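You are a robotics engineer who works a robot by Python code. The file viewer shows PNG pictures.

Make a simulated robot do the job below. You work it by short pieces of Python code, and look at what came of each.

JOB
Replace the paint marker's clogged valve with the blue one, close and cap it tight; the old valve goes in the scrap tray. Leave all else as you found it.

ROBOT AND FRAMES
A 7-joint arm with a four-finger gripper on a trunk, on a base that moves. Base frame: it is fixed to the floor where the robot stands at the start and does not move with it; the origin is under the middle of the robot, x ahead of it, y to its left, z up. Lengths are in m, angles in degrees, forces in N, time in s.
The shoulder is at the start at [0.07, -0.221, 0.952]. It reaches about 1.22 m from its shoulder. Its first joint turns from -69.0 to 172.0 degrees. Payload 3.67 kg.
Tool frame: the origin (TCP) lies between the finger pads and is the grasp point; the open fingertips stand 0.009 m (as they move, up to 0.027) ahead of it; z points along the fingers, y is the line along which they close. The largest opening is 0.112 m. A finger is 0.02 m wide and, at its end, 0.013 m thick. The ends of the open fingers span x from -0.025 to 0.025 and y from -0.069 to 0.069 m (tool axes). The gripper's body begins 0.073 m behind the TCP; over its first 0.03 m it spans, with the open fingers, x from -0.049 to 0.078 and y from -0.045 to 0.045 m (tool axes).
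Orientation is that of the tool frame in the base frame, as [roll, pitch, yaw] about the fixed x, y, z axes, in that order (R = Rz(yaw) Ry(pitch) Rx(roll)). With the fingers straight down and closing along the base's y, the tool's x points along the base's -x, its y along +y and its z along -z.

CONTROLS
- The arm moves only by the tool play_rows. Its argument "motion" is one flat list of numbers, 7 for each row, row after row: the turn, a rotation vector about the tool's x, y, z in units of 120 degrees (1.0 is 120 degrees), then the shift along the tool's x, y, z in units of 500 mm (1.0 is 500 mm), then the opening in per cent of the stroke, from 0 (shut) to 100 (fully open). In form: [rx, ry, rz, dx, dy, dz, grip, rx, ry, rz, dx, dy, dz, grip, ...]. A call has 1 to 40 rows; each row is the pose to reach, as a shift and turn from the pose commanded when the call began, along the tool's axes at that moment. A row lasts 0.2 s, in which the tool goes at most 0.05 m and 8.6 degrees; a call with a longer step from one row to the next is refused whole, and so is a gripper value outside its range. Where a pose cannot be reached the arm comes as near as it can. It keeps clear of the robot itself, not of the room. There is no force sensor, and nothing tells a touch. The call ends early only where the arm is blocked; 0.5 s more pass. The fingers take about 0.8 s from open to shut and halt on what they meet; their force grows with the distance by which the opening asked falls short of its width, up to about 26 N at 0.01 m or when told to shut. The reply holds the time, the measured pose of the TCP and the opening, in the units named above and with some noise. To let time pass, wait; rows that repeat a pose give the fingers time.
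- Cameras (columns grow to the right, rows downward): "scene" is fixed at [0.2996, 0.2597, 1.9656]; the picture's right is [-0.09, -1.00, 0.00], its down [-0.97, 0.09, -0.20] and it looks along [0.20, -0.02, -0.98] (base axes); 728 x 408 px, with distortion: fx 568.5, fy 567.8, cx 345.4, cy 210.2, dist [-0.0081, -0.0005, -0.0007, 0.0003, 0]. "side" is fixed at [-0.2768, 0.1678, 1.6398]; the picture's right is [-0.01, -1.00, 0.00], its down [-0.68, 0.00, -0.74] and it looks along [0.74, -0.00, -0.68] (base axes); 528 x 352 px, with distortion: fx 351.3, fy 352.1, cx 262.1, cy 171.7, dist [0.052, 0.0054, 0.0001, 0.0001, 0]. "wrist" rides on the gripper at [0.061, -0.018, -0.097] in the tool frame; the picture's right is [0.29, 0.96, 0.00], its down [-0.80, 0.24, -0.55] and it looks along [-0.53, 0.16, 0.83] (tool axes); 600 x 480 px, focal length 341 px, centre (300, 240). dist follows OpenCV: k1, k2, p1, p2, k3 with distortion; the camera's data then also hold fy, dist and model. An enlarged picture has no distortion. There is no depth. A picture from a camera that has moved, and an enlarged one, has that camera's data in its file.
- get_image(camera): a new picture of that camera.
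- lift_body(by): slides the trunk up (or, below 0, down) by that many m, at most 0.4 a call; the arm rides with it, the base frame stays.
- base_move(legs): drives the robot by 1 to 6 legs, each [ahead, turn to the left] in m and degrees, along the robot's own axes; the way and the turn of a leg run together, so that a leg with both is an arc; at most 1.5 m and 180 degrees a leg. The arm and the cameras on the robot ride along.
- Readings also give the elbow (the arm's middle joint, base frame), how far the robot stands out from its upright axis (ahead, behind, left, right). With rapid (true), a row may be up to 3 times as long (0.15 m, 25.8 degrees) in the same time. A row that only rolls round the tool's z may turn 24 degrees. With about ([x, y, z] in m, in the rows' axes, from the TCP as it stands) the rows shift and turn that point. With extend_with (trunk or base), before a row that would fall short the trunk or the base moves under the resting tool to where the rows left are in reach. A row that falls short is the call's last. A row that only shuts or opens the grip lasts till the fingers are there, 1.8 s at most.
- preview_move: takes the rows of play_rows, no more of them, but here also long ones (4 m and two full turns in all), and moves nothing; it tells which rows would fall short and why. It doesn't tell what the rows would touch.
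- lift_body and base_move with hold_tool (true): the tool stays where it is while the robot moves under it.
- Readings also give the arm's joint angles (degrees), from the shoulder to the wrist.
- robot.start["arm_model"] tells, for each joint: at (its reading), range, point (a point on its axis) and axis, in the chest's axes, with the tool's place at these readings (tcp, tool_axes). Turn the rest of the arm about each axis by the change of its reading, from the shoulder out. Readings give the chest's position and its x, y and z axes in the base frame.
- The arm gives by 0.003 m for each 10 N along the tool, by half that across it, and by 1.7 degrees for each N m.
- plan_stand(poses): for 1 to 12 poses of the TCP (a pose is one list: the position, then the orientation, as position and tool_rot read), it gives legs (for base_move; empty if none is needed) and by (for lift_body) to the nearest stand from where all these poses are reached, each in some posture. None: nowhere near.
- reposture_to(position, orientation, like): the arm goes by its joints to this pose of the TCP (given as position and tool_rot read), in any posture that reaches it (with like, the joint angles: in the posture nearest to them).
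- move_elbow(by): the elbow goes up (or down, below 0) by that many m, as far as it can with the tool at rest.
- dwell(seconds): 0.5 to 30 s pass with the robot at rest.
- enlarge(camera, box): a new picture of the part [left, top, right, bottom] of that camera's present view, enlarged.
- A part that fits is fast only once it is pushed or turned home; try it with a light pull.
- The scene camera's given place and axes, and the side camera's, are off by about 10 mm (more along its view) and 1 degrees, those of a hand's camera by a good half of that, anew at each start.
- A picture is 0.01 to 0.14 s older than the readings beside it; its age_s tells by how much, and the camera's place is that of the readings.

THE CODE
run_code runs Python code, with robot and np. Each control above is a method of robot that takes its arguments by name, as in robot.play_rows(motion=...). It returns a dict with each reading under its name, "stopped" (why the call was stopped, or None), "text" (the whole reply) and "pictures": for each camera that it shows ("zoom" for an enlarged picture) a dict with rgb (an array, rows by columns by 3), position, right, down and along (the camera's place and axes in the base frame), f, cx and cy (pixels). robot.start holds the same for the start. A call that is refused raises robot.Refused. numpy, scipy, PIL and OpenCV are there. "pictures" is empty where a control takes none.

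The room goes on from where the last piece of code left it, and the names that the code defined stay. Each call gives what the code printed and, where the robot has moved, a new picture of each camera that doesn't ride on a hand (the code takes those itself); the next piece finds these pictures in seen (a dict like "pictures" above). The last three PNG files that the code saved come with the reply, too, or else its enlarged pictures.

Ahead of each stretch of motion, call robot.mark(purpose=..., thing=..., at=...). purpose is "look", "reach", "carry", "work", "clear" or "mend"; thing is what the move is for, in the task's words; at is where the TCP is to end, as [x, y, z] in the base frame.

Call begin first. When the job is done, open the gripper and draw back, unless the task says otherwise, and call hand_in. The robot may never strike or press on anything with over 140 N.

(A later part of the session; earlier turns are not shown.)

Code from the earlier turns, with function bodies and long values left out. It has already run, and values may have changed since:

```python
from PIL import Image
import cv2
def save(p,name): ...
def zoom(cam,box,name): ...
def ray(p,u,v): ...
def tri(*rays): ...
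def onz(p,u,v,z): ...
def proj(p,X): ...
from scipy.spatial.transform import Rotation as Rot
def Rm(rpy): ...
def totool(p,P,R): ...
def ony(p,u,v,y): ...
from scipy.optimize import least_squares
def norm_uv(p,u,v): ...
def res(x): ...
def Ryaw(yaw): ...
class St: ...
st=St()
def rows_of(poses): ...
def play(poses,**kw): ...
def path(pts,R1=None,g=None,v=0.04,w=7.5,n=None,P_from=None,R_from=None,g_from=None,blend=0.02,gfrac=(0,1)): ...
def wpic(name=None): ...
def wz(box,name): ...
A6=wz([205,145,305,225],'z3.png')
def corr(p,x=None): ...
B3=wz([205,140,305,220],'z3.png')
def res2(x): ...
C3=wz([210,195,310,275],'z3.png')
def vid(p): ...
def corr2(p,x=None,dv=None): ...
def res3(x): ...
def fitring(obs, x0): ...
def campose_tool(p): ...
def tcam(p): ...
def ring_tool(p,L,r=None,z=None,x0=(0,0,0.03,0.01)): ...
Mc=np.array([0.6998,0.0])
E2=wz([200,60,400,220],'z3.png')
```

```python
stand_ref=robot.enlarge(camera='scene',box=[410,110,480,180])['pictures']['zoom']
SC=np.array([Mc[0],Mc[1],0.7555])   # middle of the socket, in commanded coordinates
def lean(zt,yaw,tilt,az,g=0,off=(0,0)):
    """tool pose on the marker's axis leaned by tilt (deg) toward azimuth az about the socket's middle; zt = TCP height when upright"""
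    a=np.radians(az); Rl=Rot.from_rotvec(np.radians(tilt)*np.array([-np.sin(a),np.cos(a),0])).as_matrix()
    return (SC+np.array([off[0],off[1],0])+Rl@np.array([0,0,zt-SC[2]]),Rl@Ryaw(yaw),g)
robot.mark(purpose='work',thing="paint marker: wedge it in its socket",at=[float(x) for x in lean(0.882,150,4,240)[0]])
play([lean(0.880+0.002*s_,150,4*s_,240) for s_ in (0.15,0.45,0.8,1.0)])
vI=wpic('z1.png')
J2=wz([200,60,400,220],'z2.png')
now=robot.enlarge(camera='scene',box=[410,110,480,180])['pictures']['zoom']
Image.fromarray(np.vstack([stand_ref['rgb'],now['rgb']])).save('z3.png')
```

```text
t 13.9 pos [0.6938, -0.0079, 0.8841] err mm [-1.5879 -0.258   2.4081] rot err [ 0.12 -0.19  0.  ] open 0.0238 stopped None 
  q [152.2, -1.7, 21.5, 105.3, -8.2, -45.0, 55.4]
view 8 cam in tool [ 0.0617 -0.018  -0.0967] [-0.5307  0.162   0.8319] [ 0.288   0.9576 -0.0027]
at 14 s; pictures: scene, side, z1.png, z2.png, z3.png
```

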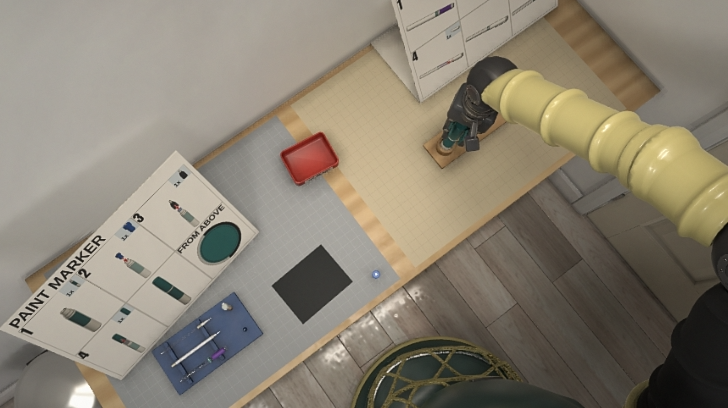

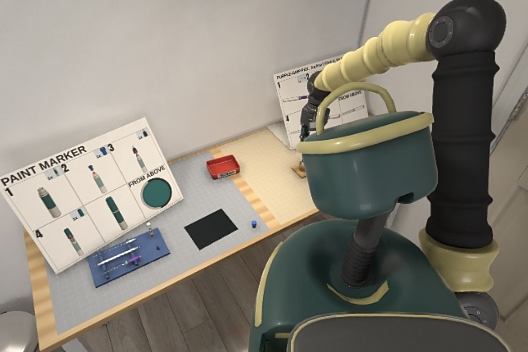

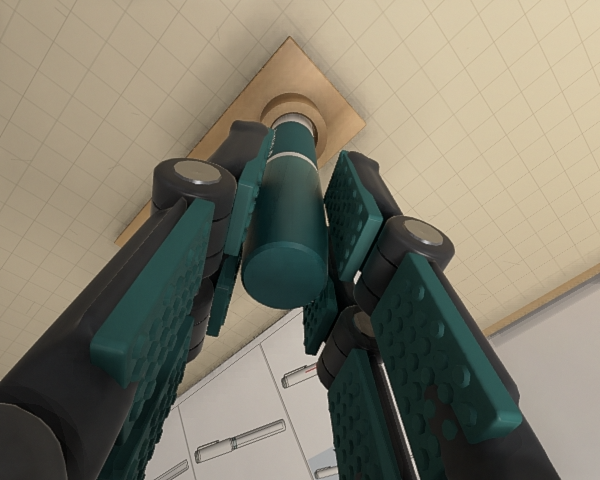

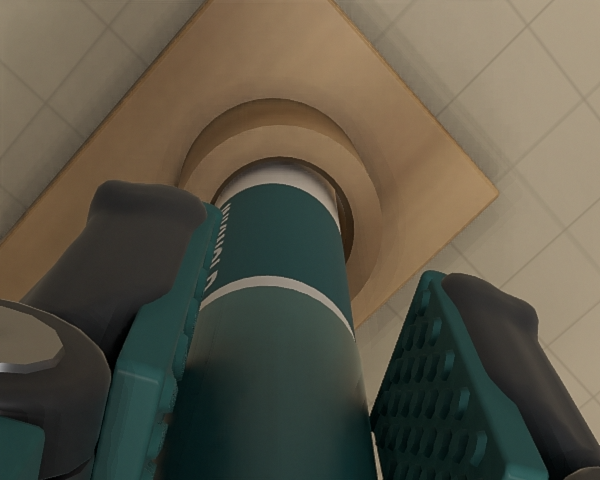

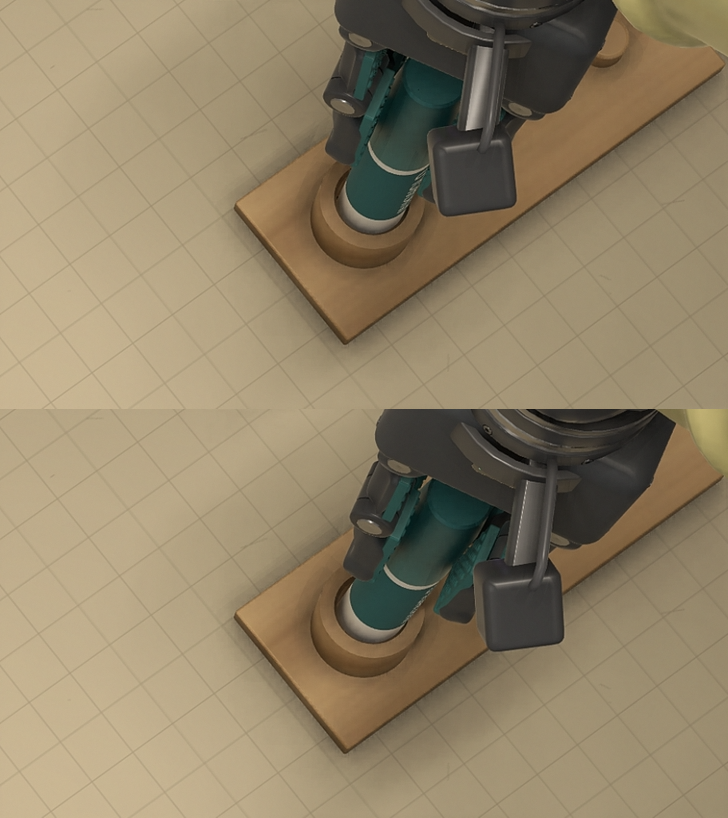

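```python
K1=wz([250,88,335,156],'z1.png')
K2=zoom('scene',[433,137,457,159],'z2.png')
def shift(a,b,box):
    A=cv2.cvtColor(np.asarray(a['rgb']),cv2.COLOR_RGB2GRAY).astype(np.float32)[box[1]:box[3],box[0]:box[2]]
    B=cv2.cvtColor(np.asarray(b['rgb']),cv2.COLOR_RGB2GRAY).astype(np.float32)[box[1]:box[3],box[0]:box[2]]
    Wm=np.eye(2,3,dtype=np.float32)
    cv2.findTransformECC(A,B,Wm,cv2.MOTION_TRANSLATION,(3,100,1e-6),None,5); return Wm[:,2]
print(shift(stand_ref,now,(220,170,290,250)),shift(stand_ref,now,(310,290,390,360)))
```

```text
z2.png (409, 728, 3) {'position': array([0.2996, 0.2597, 1.9656]), 'right': array([-0.0907, -0.9959,  0.    ]), 'down': array([-0.9747,  0.0888, -0.205 ]), 'along': array([ 0.2042, -0.0186, -0.9788]), 'f': 8555.4, 'cx': -1134.9, 'cy': 1141.1, 'age_s': 0.094}
[-0.0484 -0.0639] [0.3393 0.2869]
at 14 s; pictures: z1.png, z2.png
```

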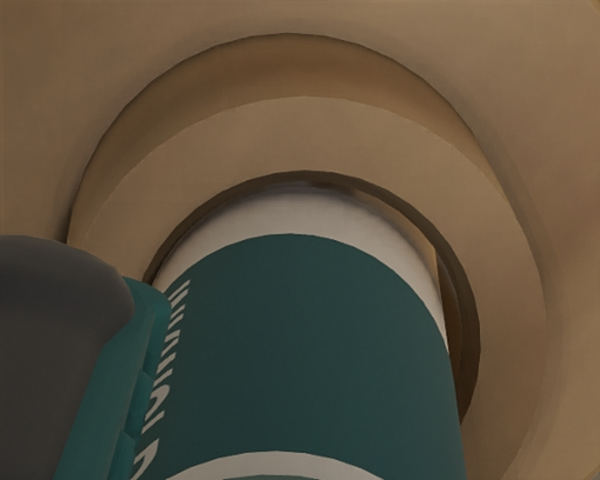

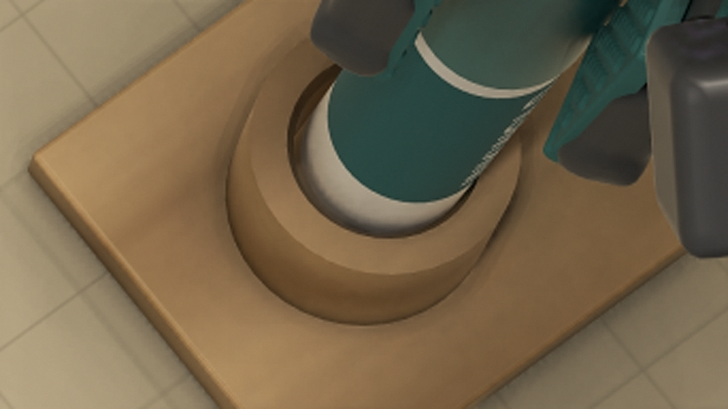

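```python
play([lean(0.882,150,t_,240) for t_ in (4.7,5.5,6.0)])
vJ=wpic()
L2=wz([200,60,400,220],'z1.png')
L1=wz([250,88,335,156],'z2.png')
now=robot.enlarge(camera='scene',box=[410,110,480,180])['pictures']['zoom']; save(now,'z3.png')
print(shift(stand_ref,now,(220,170,290,250)),shift(stand_ref,now,(310,290,390,360)))
```

```text
t 14.7 pos [0.6934, -0.0108, 0.8835] err mm [0.2114 0.6513 2.193 ] rot err [-0.22  0.01 -0.1 ] open 0.0238 stopped None 
  q [152.4, -0.6, 21.6, 106.3, -8.1, -43.4, 54.9]
view 9 cam in tool [ 0.0616 -0.0182 -0.0961] [-0.5288  0.1592  0.8338] [ 0.2882  0.9576 -0.    ]
[ 0.003  -0.0358] [0.3766 0.2714]
at 15 s; pictures: scene, side, z1.png, z2.png, z3.png
```

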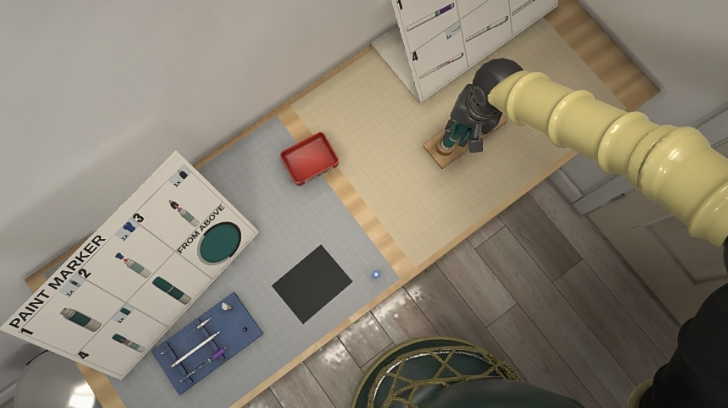

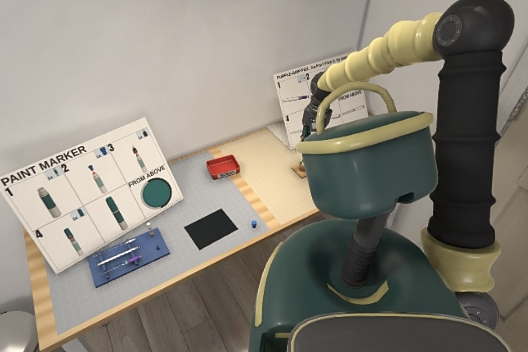

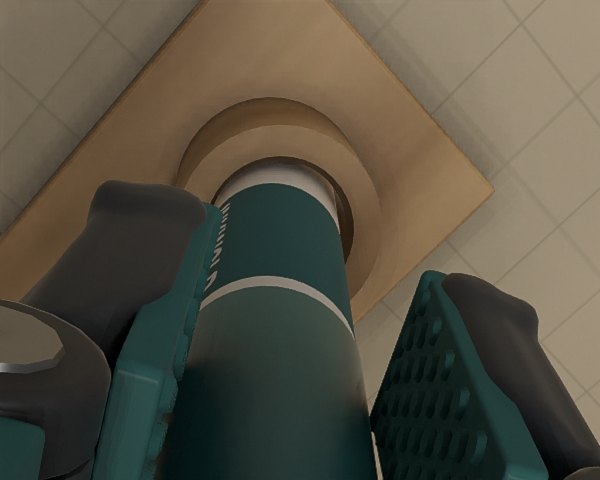

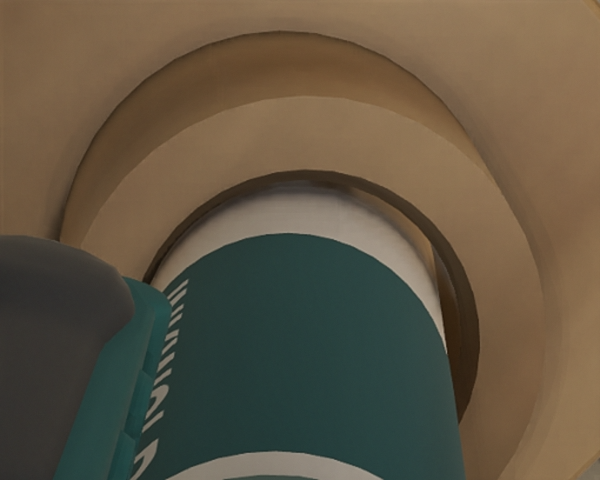

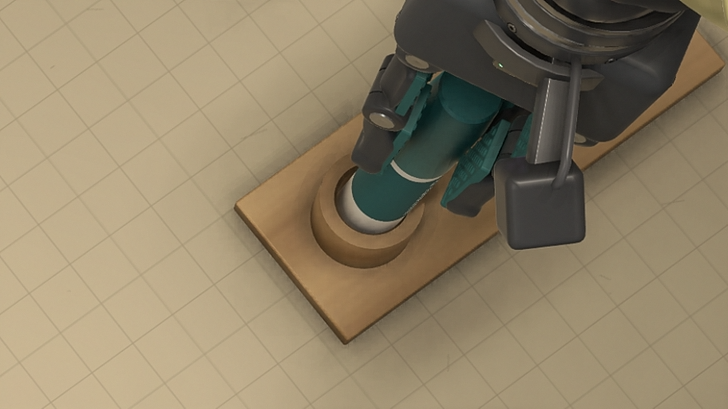

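```python
play([lean(0.882,150,6.6,240),lean(0.882,150,7,240)])
M1=wz([250,88,335,156],'z1.png')
print('barrel in hand px',shift(K1,L1,(170,215,420,420)),shift(K1,M1,(170,215,420,420)))
now=robot.enlarge(camera='scene',box=[410,110,480,180])['pictures']['zoom']
print('stand',shift(stand_ref,now,(220,170,290,250)),shift(stand_ref,now,(310,290,390,360)))
robot.mark(purpose='work',thing="paint marker's cap: pull off while wedged",at=[float(x) for x in lean(0.888,150,7,240)[0]])
play([lean(z_,150,7,240) for z_ in (0.884,0.886,0.888)])
vK=wpic()
M2=wz([250,88,335,156],'z2.png')
M3=wz([200,60,400,220],'z3.png')
now=robot.enlarge(camera='scene',box=[410,110,480,180])['pictures']['zoom']
print('stand',shift(stand_ref,now,(220,170,290,250)),shift(stand_ref,now,(310,290,390,360)))
```

```text
t 15.4 pos [0.6928, -0.0127, 0.8822] err mm [0.7082 0.6511 1.1429] rot err [-0.4   0.11 -0.  ] open 0.0238 stopped None 
  q [152.5, -0.1, 21.6, 106.8, -8.0, -42.6, 54.7]
barrel in hand px [-1.342  -0.4632] [-3.1104 -2.2431]
stand [ 0.0312 -0.0086] [0.387  0.2469]
t 16.3 pos [0.6921, -0.0121, 0.8873] err mm [0.3738 1.8843 0.2876] rot err [ 0.26 -0.15  0.1 ] open 0.0238 stopped None 
  q [152.9, 0.4, 21.7, 107.0, -7.9, -42.4, 54.5]
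view 10 cam in tool [ 0.0598 -0.0198 -0.0968] [-0.5313  0.1557  0.8327] [0.2853 0.9585 0.0027]
stand [ 0.0485 -0.0318] [0.3895 0.1678]
at 16 s; pictures: scene, side, z1.png, z2.png, z3.png
```

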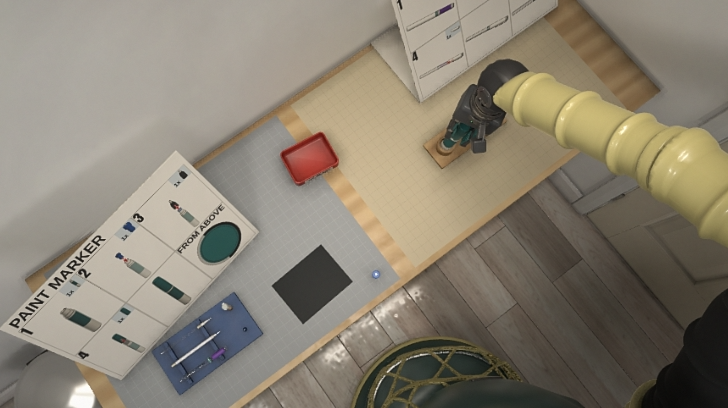

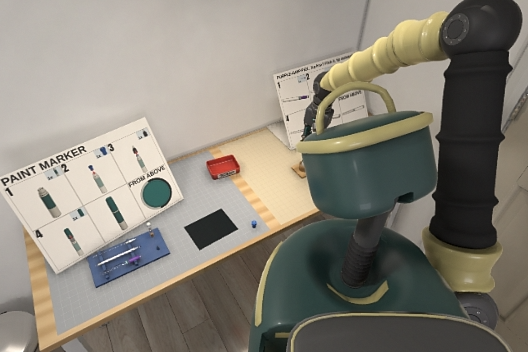

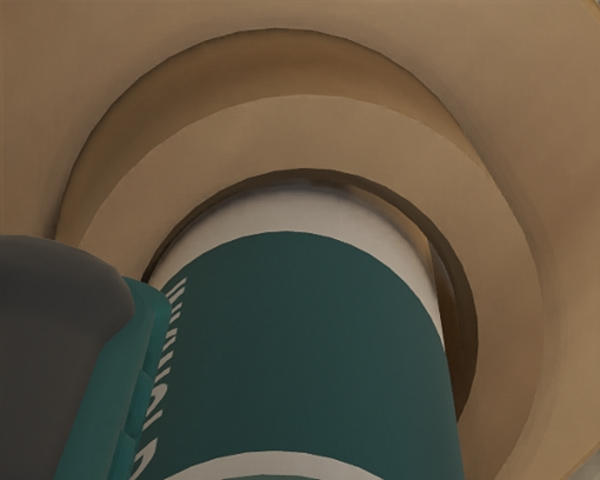

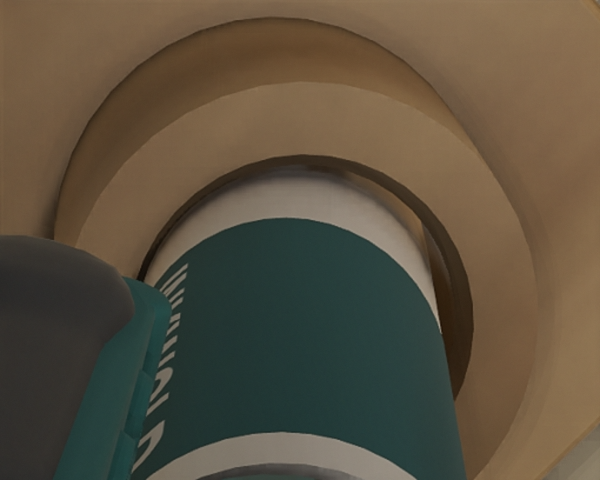

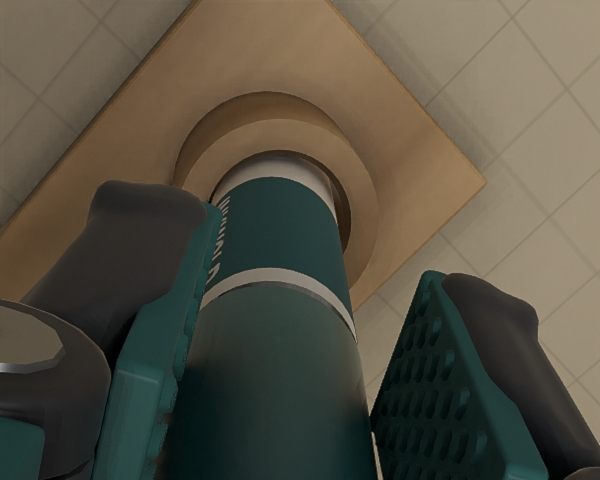

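```python
play([lean(z_,150,7,240) for z_ in (0.8905,0.8935,0.896)])
vL=wpic('z1.png')
N3=wz([200,60,400,220],'z2.png')
now=robot.enlarge(camera='scene',box=[425,115,475,165])['pictures']['zoom'];save(now,'z3.png')
```

```text
t 17.2 pos [0.6921, -0.0129, 0.8946] err mm [ 0.8613  1.9286 -0.3527] rot err [ 0.05  0.09 -0.  ] open 0.0238 stopped None 
  q [153.4, 0.4, 21.8, 106.8, -7.8, -43.1, 54.5]
view 11 cam in tool [ 0.0611 -0.0196 -0.0973] [-0.5326  0.16    0.831 ] [ 0.2867  0.9581 -0.0007]
at 17 s; pictures: scene, side, z1.png, z2.png, z3.png
```

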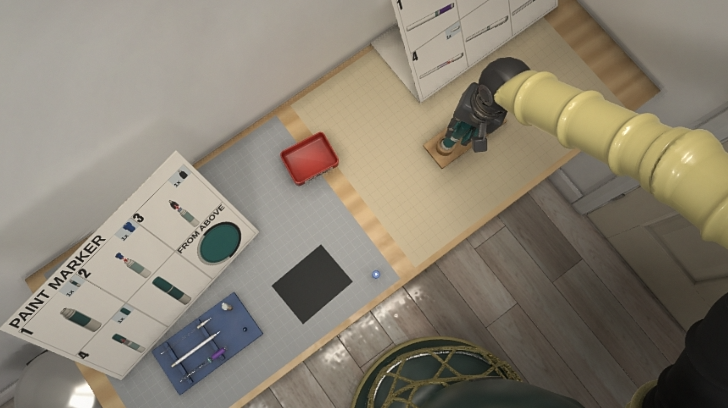

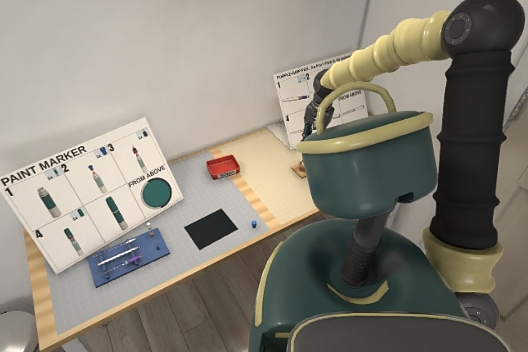

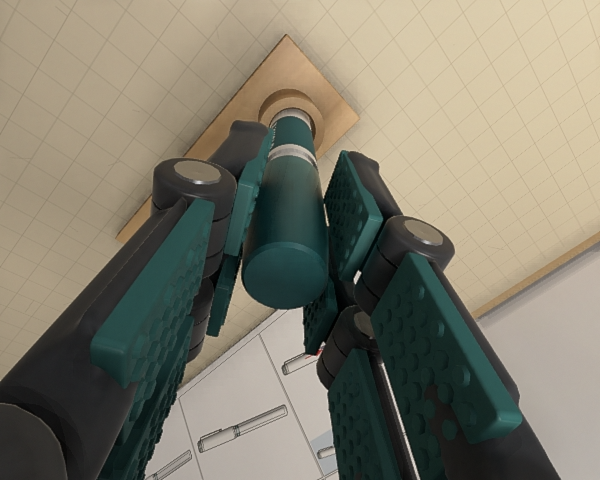

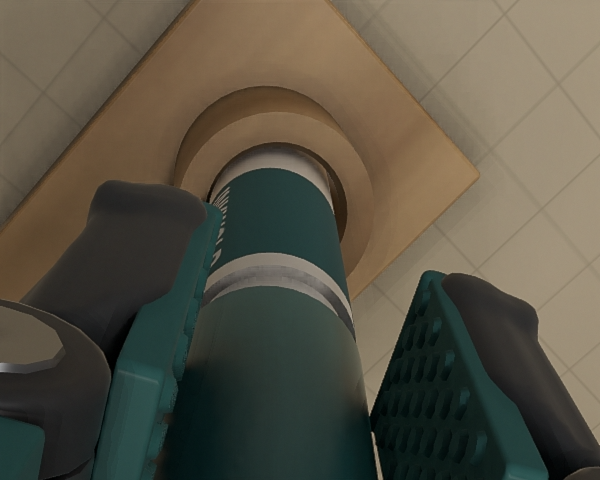

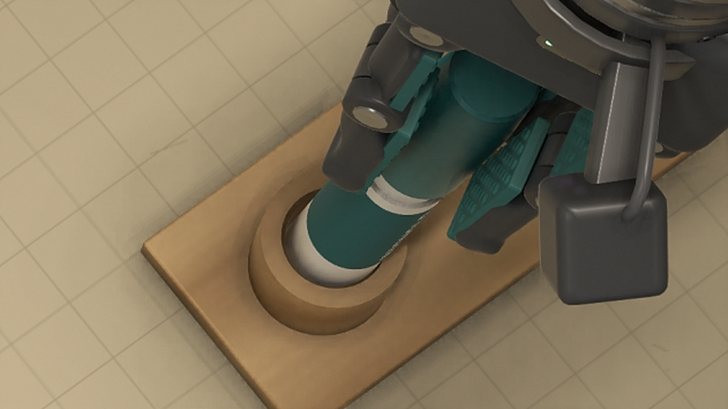

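```python
def zon(p,u,v,r,c=(-0.0005,0.0)):
    """tool z at which the ray meets the near side of a cylinder of radius r about the tool axis"""
    o,d=ray(tcam(p),u,v); o2=o[:2]-np.array(c); a=d[:2]@d[:2]; b=2*o2@d[:2]; cc=o2@o2-r*r
    t=(-b-np.sqrt(b*b-4*a*cc))/(2*a); return (o+t*d)[2]*1000
print('before: label top',zon(E2,272,276,0.0129),'cap rim',zon(E2,272,285,0.0129),'label bottom',zon(E2,274,184,0.0129))
print('6mm: label top',zon(M3,272,267,0.0129),'label bottom',zon(M3,274,177,0.0129))
print('now: label top',zon(N3,272,253,0.0129),'cap rim',zon(N3,272,285,0.0129),'label bottom',zon(N3,274,168,0.0129))
N4=wz([255,125,335,189],'z1.png')
```

```text
before: label top 49.503625265747154 cap rim 45.85899982106882 label bottom 99.28483455022662
6mm: label top 53.318875029795834 label bottom 104.3432057048642
now: label top 59.62238420938852 cap rim 45.85899982106882 label bottom 111.21344939055376
at 17 s; pictures: z1.png
```

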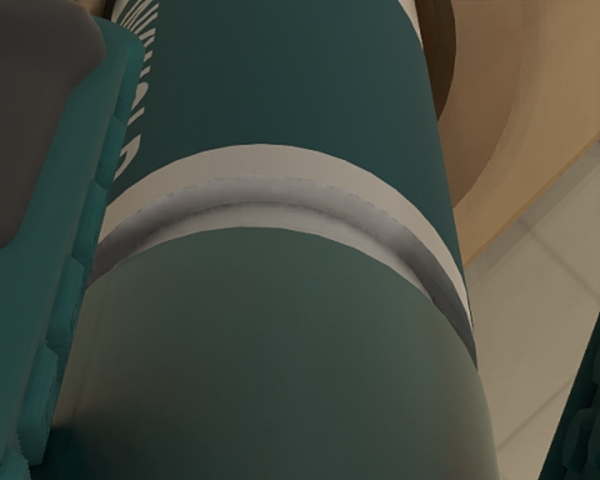

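```python
robot.mark(purpose='carry',thing="paint marker's cap to its peg",at=[0.761,-0.1036,0.79])
play([lean(z_,150,t_,240) for z_,t_ in ((0.8985,6.3),(0.903,5.2),(0.910,3.8),(0.920,2.4),(0.933,1.2),(0.946,0.4),(0.955,0))])
vM=wpic('z1.png')
O1=wz([225,60,375,180],'z2.png')
now=robot.enlarge(camera='scene',box=[425,115,475,165])['pictures']['zoom'];save(now,'z3.png')
```

```text
t 19.1 pos [0.6982, 0.0002, 0.9545] err mm [-1.6  0.2 -0.5] rot err [-0.09  0.05 -0.1 ] open 0.0238 stopped None 
  q [155.2, -2.9, 22.6, 99.2, -8.2, -57.1, 56.3]
view 12 cam in tool [ 0.061  -0.0189 -0.0982] [-0.5303  0.1602  0.8325] [ 0.2874  0.9578 -0.0013]
at 19 s; pictures: scene, side, z1.png, z2.png, z3.png
```

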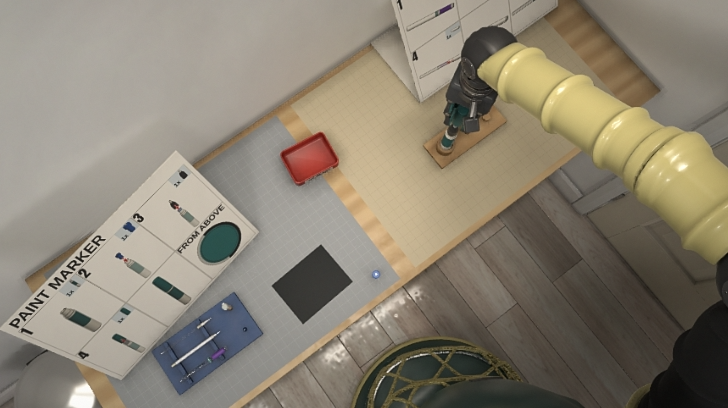

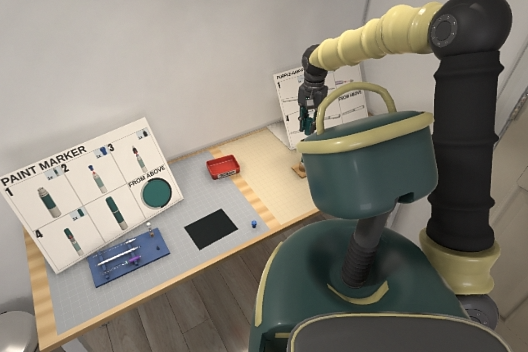

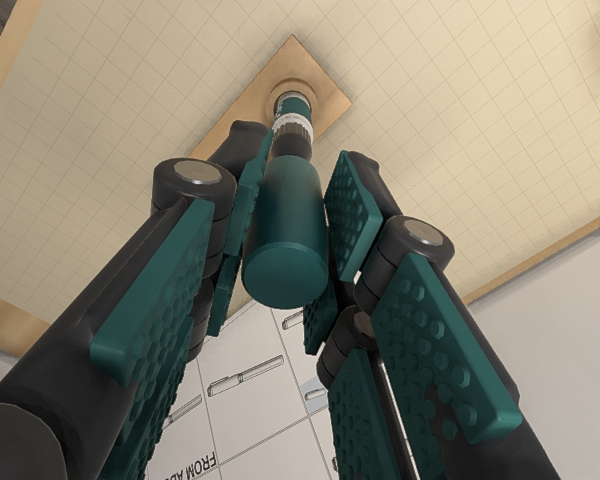

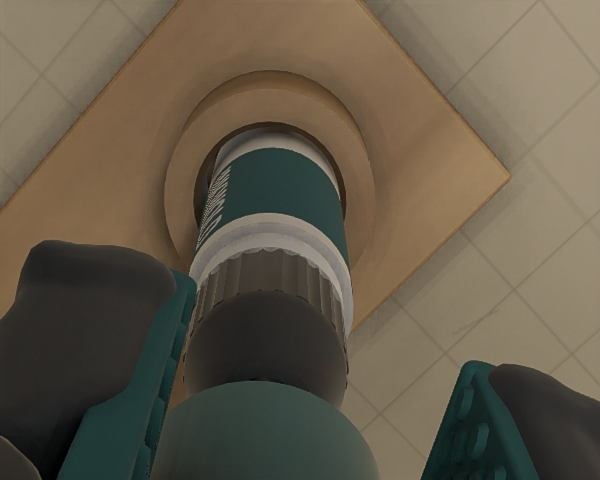

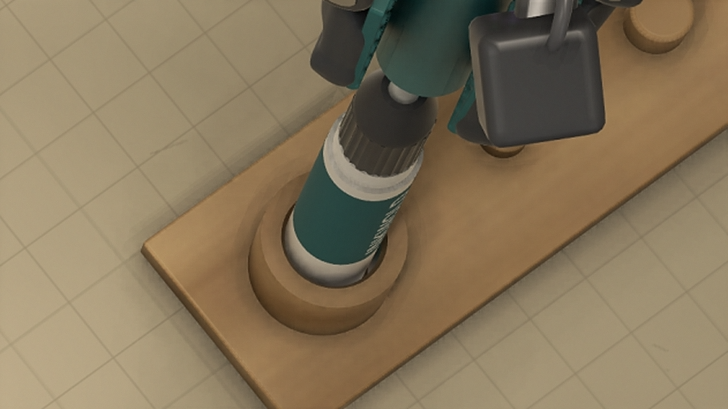

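```python
PG2=np.array([0.7612,-0.1033]); PG1=np.array([0.7333,-0.0565])
play(path([[0.745,-0.077,0.955],[PG2[0],PG2[1],0.90],[PG2[0],PG2[1],0.832]],R1=Ryaw(90),v=0.035,blend=0.04))
vN=wpic('z1.png')
P1=wz([240,95,350,183],'z2.png')
now=robot.enlarge(camera='scene',box=[425,112,475,162])['pictures']['zoom'];save(now,'z3.png')
```

```text
t 21.7 pos [0.7628, -0.1033, 0.8307] err mm [ 1.6  0.  -1.3] rot err [-0.2 -0.3 -0.1] open 0.0238 stopped None 
  q [145.9, -10.2, 3.8, 98.6, 8.3, -46.5, 93.2]
view 13 cam in tool [ 0.0614 -0.0203 -0.0976] [-0.5293  0.1602  0.8331] [ 0.2893  0.9572 -0.0003]
at 22 s; pictures: scene, side, z1.png, z2.png, z3.png
```

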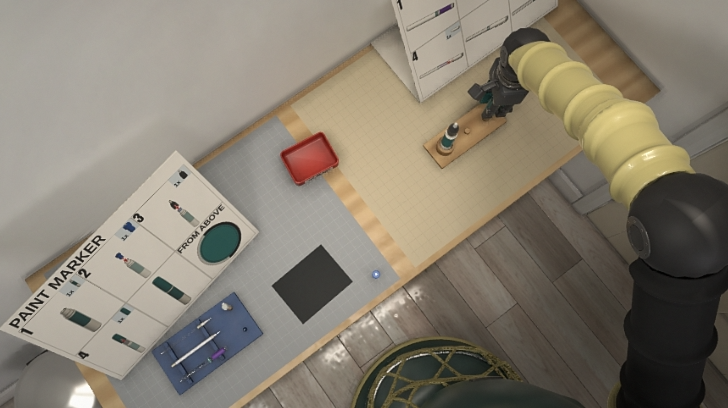

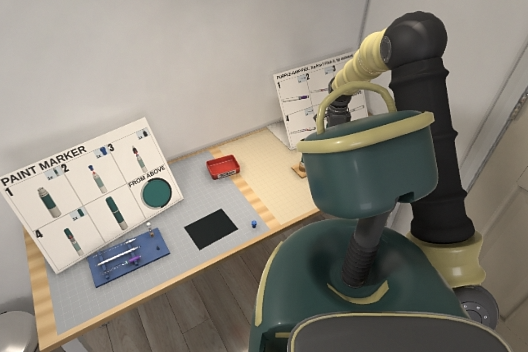

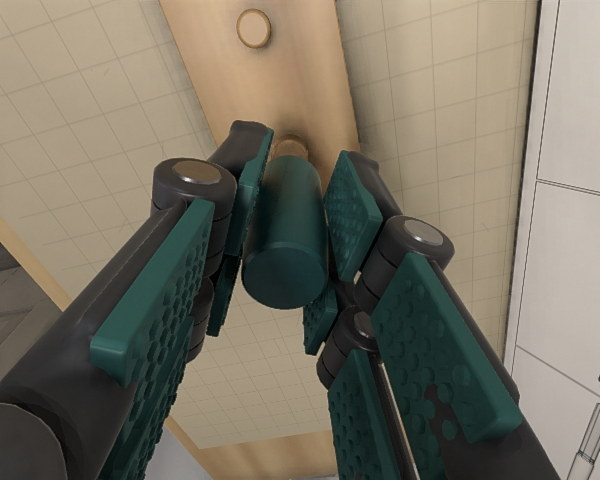

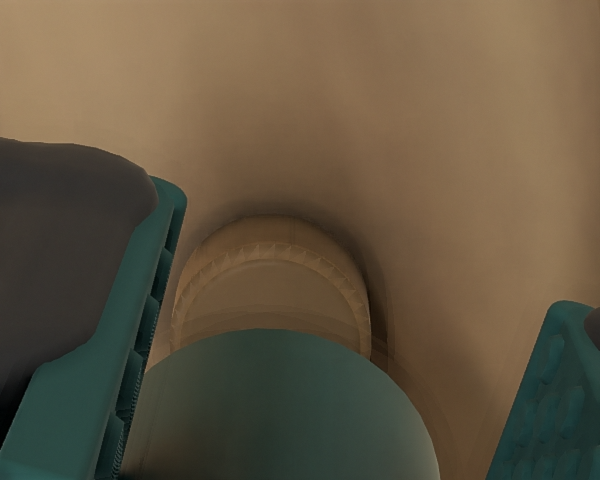

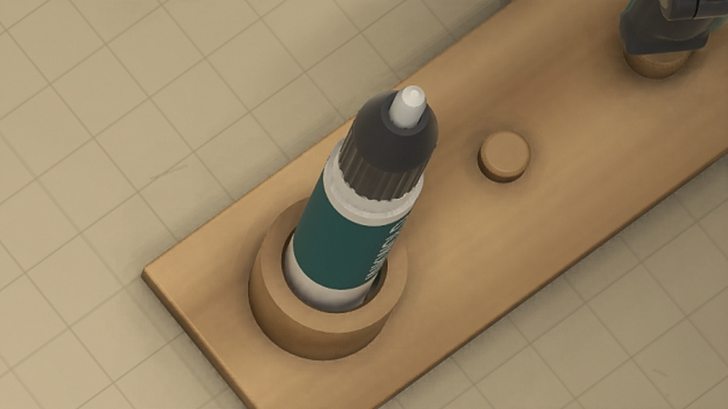

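```python
pg2=fitring([(A6,[(100,280),(205,283),(153,233),(153,327)]),(B3,[(121,360),(224,363),(173,313),(175,406)]),(C3,[(254,238),(367,240),(312,189),(310,287)])],[0.76,-0.1,0.755,0.009]);print(pg2)
pg1=fitring([(A6,[(413,197),(493,199),(454,158),(453,235)]),(B3,[(346,138),(428,139),(387,97),(387,178)])],[0.73,-0.05,0.75,0.007]);print(pg1)
print('peg2 in tool',ring_tool(P1,[(171,340),(186,284),(225,251),(272,242),(325,254),(360,295),(371,345)],z=0.8310-0.7555,x0=(0,0,0,0.009)))
print('peg2 in tool',ring_tool(P1,[(171,340),(186,284),(225,251),(272,242),(325,254),(360,295),(371,345)],r=pg2[0][3],x0=(0,0,0.075,0.009)))
print('cap rim',ring_tool(P1,[(146,372),(190,341),(268,329),(340,342),(400,385),(430,435)],r=0.0129,x0=(0,0,0.045,0.009)))
P2=wz([215,0,295,64],'z1.png')
```

```text
(array([ 0.7611, -0.1038,  0.7548,  0.0091]), np.float64(0.20374406997804642))
(array([ 0.7329, -0.0567,  0.7501,  0.007 ]), np.float64(0.21513255303714454))
peg2 in tool (array([ 0.9454, -0.7109, 75.5   ,  8.9211]), np.float64(0.18))
peg2 in tool (array([-0.1252, -0.4781, 78.6397,  9.0976]), np.float64(0.18))
cap rim (array([ 0.5673, -0.1961, 42.6466, 12.9   ]), np.float64(0.14))
at 22 s; pictures: z1.png
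```

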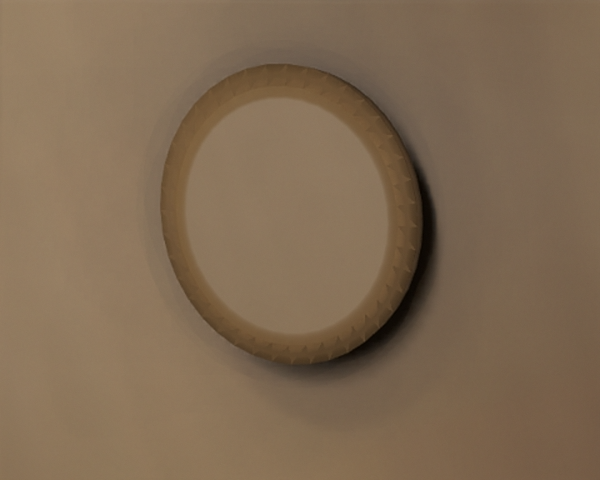

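```python
PG2c=np.array([0.7608,-0.1030])
play(path([[PG2c[0],PG2c[1],0.790]],n=5))
vO=wpic('z1.png')
Q1=wz([215,95,365,215],'z2.png')
```

```text
t 23.1 pos [0.7604, -0.1046, 0.792] err mm [-0.4 -1.6  2. ] rot err [-0.2 -0.3  0. ] open 0.0238 stopped None 
  q [143.2, -10.5, 3.6, 99.7, 8.7, -42.7, 92.8]
view 14 cam in tool [ 0.0603 -0.0195 -0.0963] [-0.5309  0.1611  0.8319] [ 0.2894  0.9572 -0.0007]
at 23 s; pictures: scene, side, z1.png, z2.png
```

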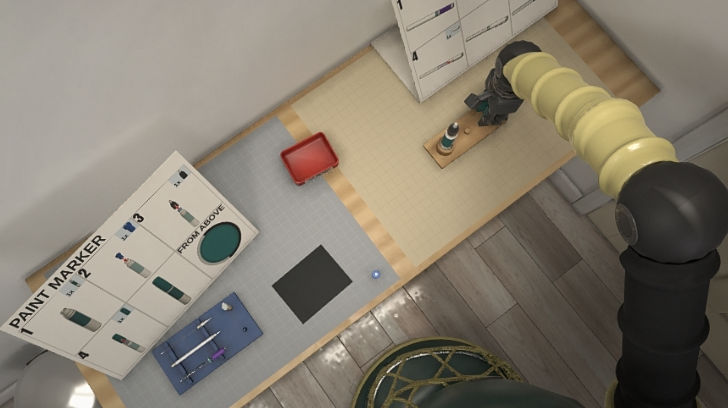

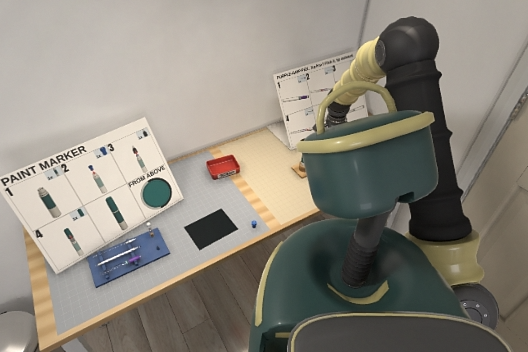

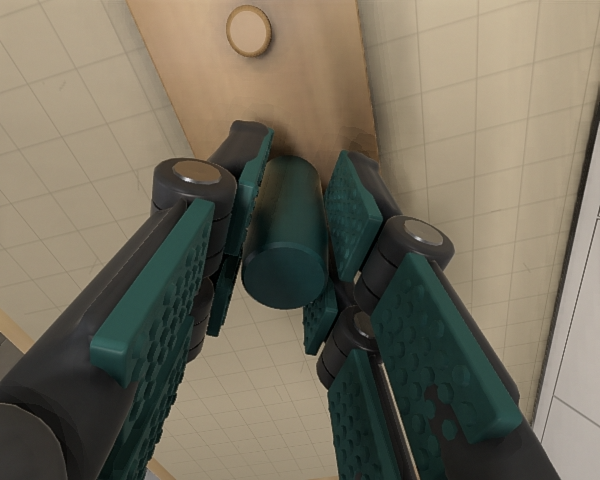

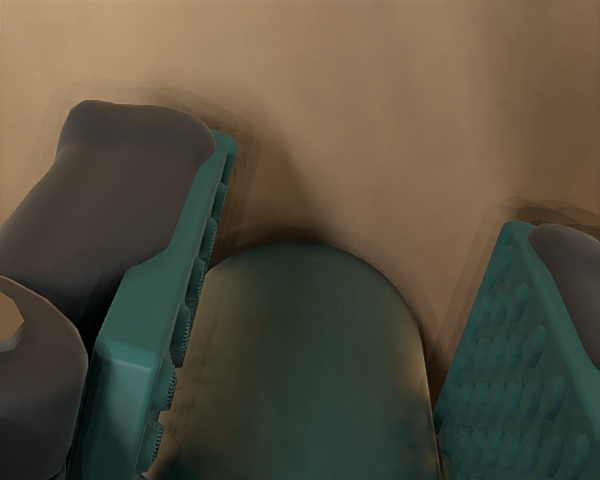

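```python
robot.mark(purpose='clear',thing="paint marker's cap",at=[PG2c[0],PG2c[1],0.85])
P=st.P.copy()
play([(P,st.R,38),(P+[0,0,0.004],st.R,38),(P+[0,0,0.02],st.R,38),(P+[0,0,0.045],st.R,38),(P+[0,0,0.06],st.R,38)])
robot.mark(purpose='reach',thing="paint marker's nib holder",at=[Mc[0],Mc[1],0.875])
play(path([[PG2c[0],PG2c[1],0.94],[Mc[0],Mc[1],0.94]],R1=Ryaw(50),v=0.04,blend=0.05))
vP=wpic('z1.png')
R1_=wz([225,70,375,190],'z2.png')
now=robot.enlarge(camera='scene',box=[420,90,520,170])['pictures']['zoom'];save(now,'z3.png')
```

```text
t 25.0 pos [0.7614, -0.1025, 0.8529] err mm [0.6 0.5 2.9] rot err [ 0.  -0.  -0.1] open 0.0426 stopped None 
  q [147.3, -9.9, 4.0, 97.9, 8.0, -48.8, 93.5]
t 27.0 pos [0.7004, -0.0024, 0.9401] err mm [ 0.6 -2.4  0.1] rot err [-0.12 -0.29  0.2 ] open 0.0426 stopped None 
  q [157.6, -12.6, 13.5, 100.1, 7.2, -55.0, 143.0]
view 15 cam in tool [ 0.0606 -0.0182 -0.0978] [-0.5307  0.1591  0.8324] [ 0.2866  0.9581 -0.0004]
at 27 s; pictures: scene, side, z1.png, z2.png, z3.png
```

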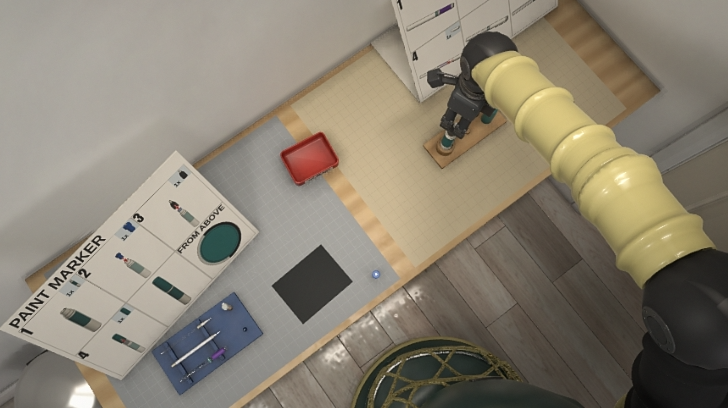

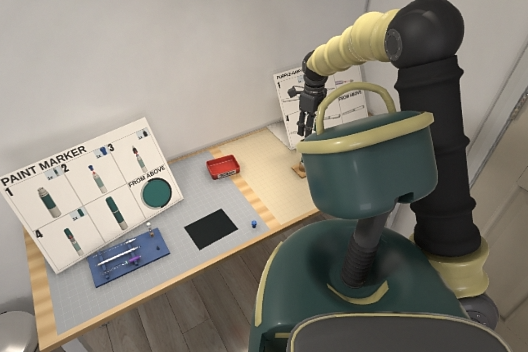

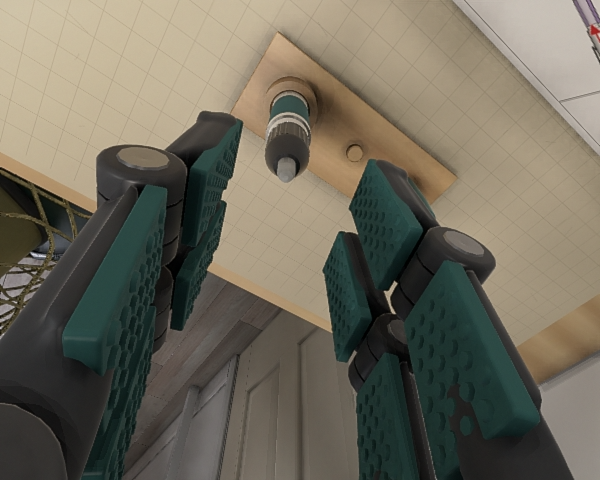

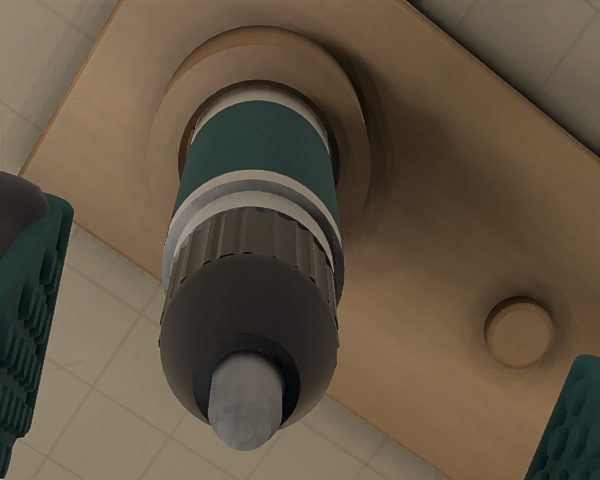

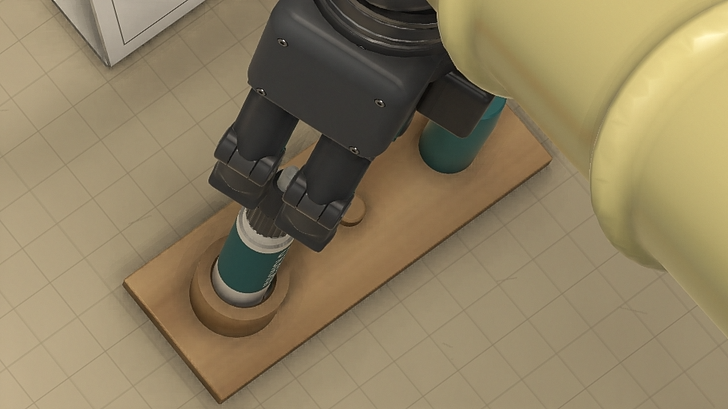

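```python
S1=wz([245,100,335,172],'z1.png')
S2=wz([245,120,335,192],'z2.png')
print('socket',ring_tool(R1_,[(150,155),(182,76),(258,44),(337,78),(371,160)],r=0.0199,x0=(0,0,0.17,0)))
print('socket',ring_tool(R1_,[(150,155),(182,76),(258,44),(337,78),(371,160)],z=0.9401-0.7701,x0=(0,0,0.17,0.02)))
print('label top',ring_tool(R1_,[(171,222),(205,182),(255,169),(305,185),(339,228)],z=0.9401-0.8349,x0=(0,0,0.1,0.013)))
```

```text
socket (array([  1.4268,  -2.5813, 171.6184,  19.9   ]), np.float64(0.08))
socket (array([  1.7689,  -2.6446, 170.    ,  19.7745]), np.float64(0.08))
label top (array([  2.5251,  -2.4277, 105.2   ,  12.6498]), np.float64(0.04))
at 27 s; pictures: z1.png, z2.png
```

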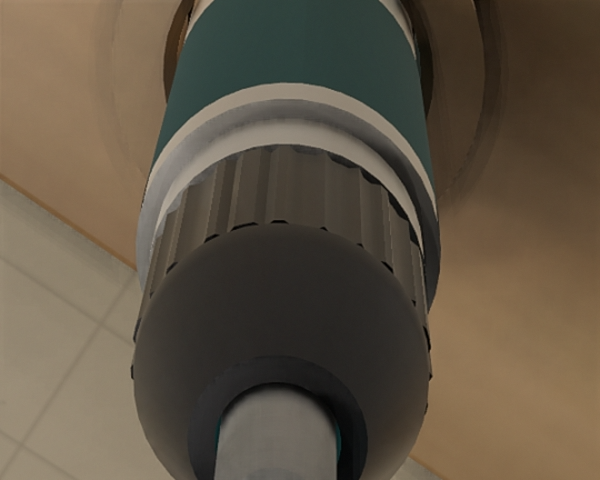

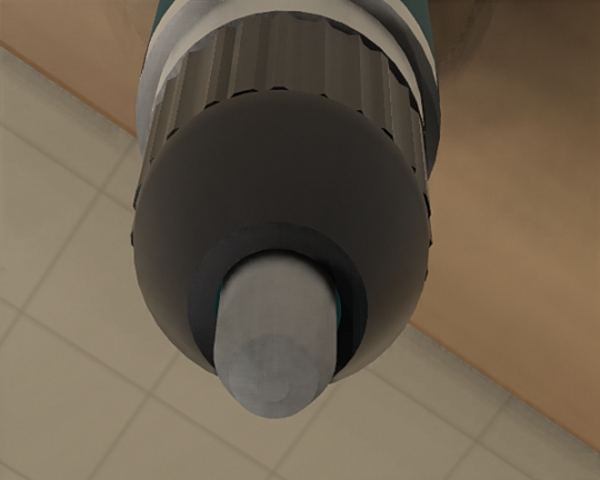

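```python
def ring_axis(p,L,c,x0=(0.08,0.01)):
    q=tcam(p)
    def f(x): return np.array([(np.linalg.norm(onz(q,u,v,x[0])[:2]-np.array(c))-x[1])*1000 for u,v in L])
    s=least_squares(f,x0,x_scale=0.001); return s.x*1000,round(np.abs(s.fun).max(),2)
c=(0.0023,-0.0024)
for n,p,L in [('label top',S1,[(149,176),(200,110),(288,83),(375,112),(435,192)]),
 ('shoulder edge',S1,[(143,225),(200,132),(288,99),(375,130),(440,250)]),
 ('seat foot',S1,[(158,220),(215,141),(287,118),(365,143),(423,240)]),
 ('ribs bottom',S1,[(153,240),(210,167),(285,144),(360,168),(422,258)]),
 ('ribs top',S2,[(134,240),(172,137),(283,89),(392,137),(429,240),(400,337),(170,340)]),
 ('cone top',S2,[(188,310),(212,250),(280,222),(345,252),(367,315)]),
 ('nib chamfer',S2,[(214,362),(275,418),(335,365),(275,333)])]:
    (z,r),e_=ring_axis(p,L,c); print(n,'z',round(0.9401-z/1000,4),'r',round(r,2),e_)
r=robot.get_image(camera='wrist'); P,R=campose_tool(r['pictures']['wrist']); print((P-st.P)*1000)
```

```text
label top z 0.8349 r 12.71 0.09
shoulder edge z 0.8388 r 12.21 0.19
seat foot z 0.8394 r 11.0 0.1
ribs bottom z 0.8475 r 10.93 0.07
ribs top z 0.8685 r 10.75 0.45
cone top z 0.8813 r 5.91 0.27
nib chamfer z 0.8927 r 3.32 0.84
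[ 0.0852 -2.9803  1.2541]
at 27 s; pictures: none, as the robot has not moved
```

```python
play(path([[0.6997,0.0012,0.877]],g=35,v=0.025))
vQ=wpic('z1.png')
T1=wz([200,60,400,220],'z2.png')
T2=wz([215,140,365,260],'z3.png')
```

```text
t 28.1 pos [0.7009, 0.0011, 0.877] err mm [ 1.2 -0.1  0. ] rot err [0.  0.  0.1] open 0.0389 stopped None 
  q [153.7, -13.5, 13.5, 102.4, 7.5, -48.9, 143.1]
view 16 cam in tool [ 0.0589 -0.0192 -0.0981] [-0.5295  0.1623  0.8326] [ 0.288   0.9576 -0.0036]
at 28 s; pictures: scene, side, z1.png, z2.png, z3.png
```

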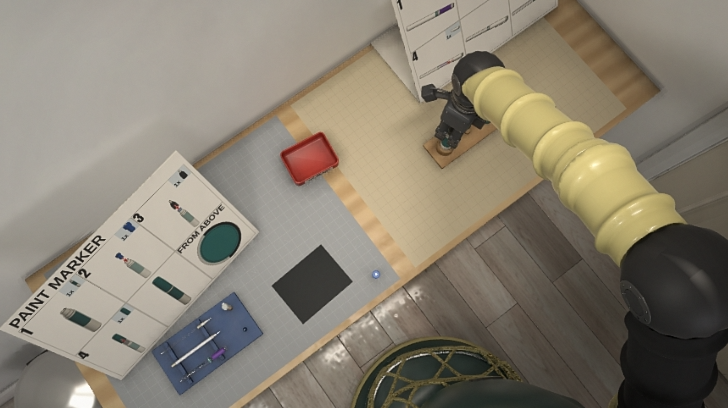

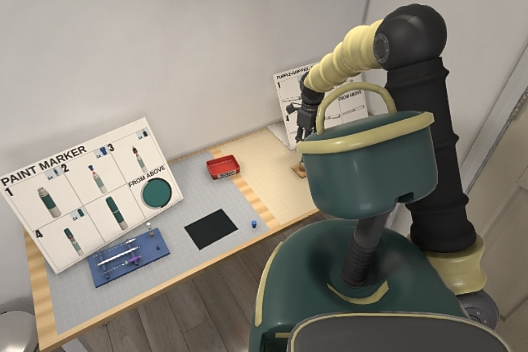

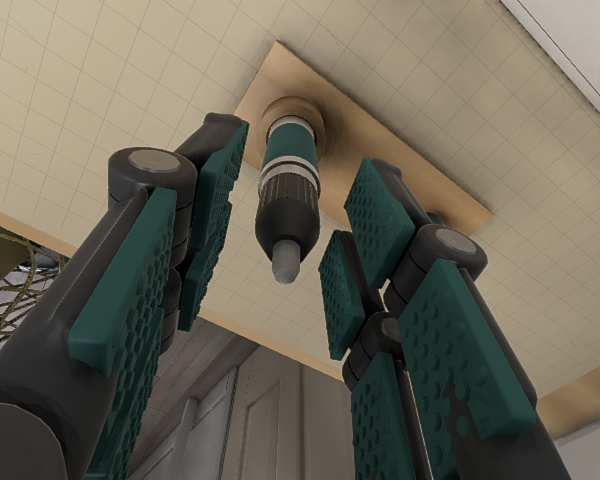

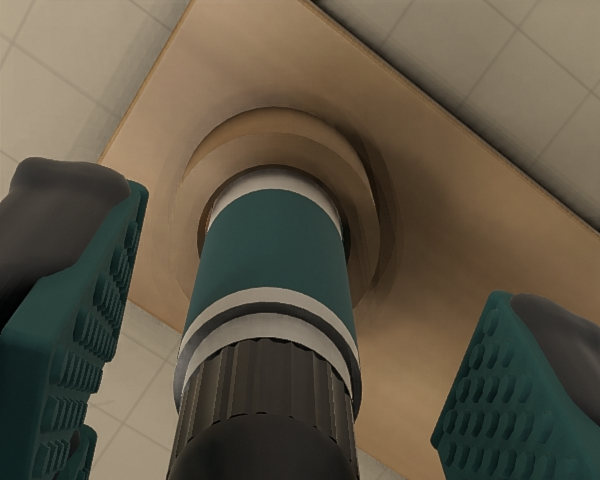

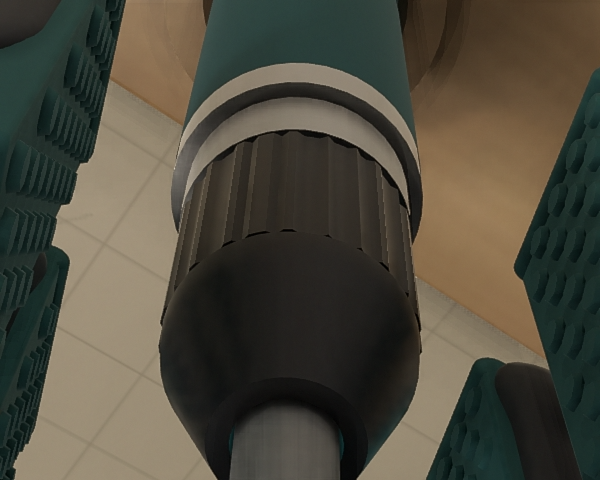

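```python
print('socket',ring_tool(T1,[(169,238),(200,162),(274,132),(348,162),(381,240)],r=0.0199,x0=(0,0,0.11,0)))
lt=ring_tool(T2,[(184,126),(230,79),(297,63),(362,82),(414,140)],r=0.0127,x0=(0,0,0.04,0));print('label top',lt)
print('seat foot',ring_tool(T2,[(186,185),(230,120),(295,97),(360,120),(407,190)],r=0.011,x0=(0,0,0.04,0)))
print('seat top',ring_tool(T2,[(183,208),(230,148),(292,129),(360,150),(410,215)],r=0.011,x0=(0,0,0.03,0)))
q=tcam(T1)
for uv,sg in [((148,190),-1),((494,292),1),((431,441),1)]: print(ony(q,*uv,sg*(0.0389/2+0.0004)))
def onx(p,u,v,x):
    o,d=ray(p,u,v); return o+d*(x-o[0])/d[0]
print(onx(q,148,190,0.025),onx(q,494,292,0.025))
print(onx(tcam(E2),221,210,0.025),onx(tcam(E2),427,271,0.025))
```

```text
socket (array([ -0.2101,   0.1213, 106.4572,  19.9   ]), np.float64(0.01))
label top (array([ 0.5747, -0.1854, 42.2721, 12.7   ]), np.float64(0.06))
seat foot (array([ 0.1405,  0.0435, 38.4227, 11.    ]), np.float64(0.21))
seat top (array([-0.0463,  0.1969, 31.138 , 11.    ]), np.float64(0.11))
[ 0.0243 -0.0198  0.0281]
[0.0249 0.0199 0.0261]
[0.005  0.0199 0.0268]
[ 0.025  -0.0197  0.0257] [0.025  0.0198 0.0258]
[ 0.025  -0.0118  0.0263] [0.025  0.0118 0.0263]
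at 28 s; pictures: none, as the robot has not moved
```

```python
SC=np.array([0.6997,0.0010,0.7555])
P=np.array([0.6997,0.0010,0.8765])
play([(P,st.R,0),(P,st.R,0)])
U0=wz([200,60,400,220],'z1.png')
robot.mark(purpose='work',thing="paint marker's nib holder: wedge and unscrew",at=[float(x) for x in lean(0.8765,50,7,240)[0]])
play([lean(0.8765,50,t_,240) for t_ in (1.5,4,6,7)])
U1=wz([200,60,400,220],'z1.png')
sa=robot.enlarge(camera='scene',box=[425,115,475,165])['pictures']['zoom']
play([lean(0.8765,y_,7,240) for y_ in (55,65,78,90)])
vR=wpic()
U2=wz([200,60,400,220],'z2.png')
sb=robot.enlarge(camera='scene',box=[425,115,475,165])['pictures']['zoom']
Image.fromarray(np.vstack([sa['rgb'],sb['rgb']])).save('z3.png')
```

```text
t 29.1 pos [0.7011, 0.0011, 0.8769] err mm [1.4 0.1 0.4] rot err [0.  0.  0.1] open 0.0189 stopped None 
  q [153.7, -13.5, 13.5, 102.4, 7.5, -48.9, 143.1]
t 30.3 pos [0.6941, -0.0113, 0.8786] err mm [1.7731 0.4706 3.0019] rot err [-0.07 -0.1   0.16] open 0.0189 stopped None 
  q [155.0, -8.5, 14.5, 107.1, 9.1, -41.8, 140.1]
t 31.5 pos [0.6936, -0.0114, 0.8788] err mm [1.2731 0.3706 3.2019] rot err [ 0.14 -0.09 -0.2 ] open 0.0189 stopped None 
  q [152.3, -0.5, 21.2, 107.1, -6.9, -41.6, 113.7]
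view 17 cam in tool [ 0.0617 -0.0194 -0.0961] [-0.531   0.1587  0.8324] [0.2895 0.9573 0.0021]
at 32 s; pictures: scene, side, z1.png, z2.png, z3.png
```

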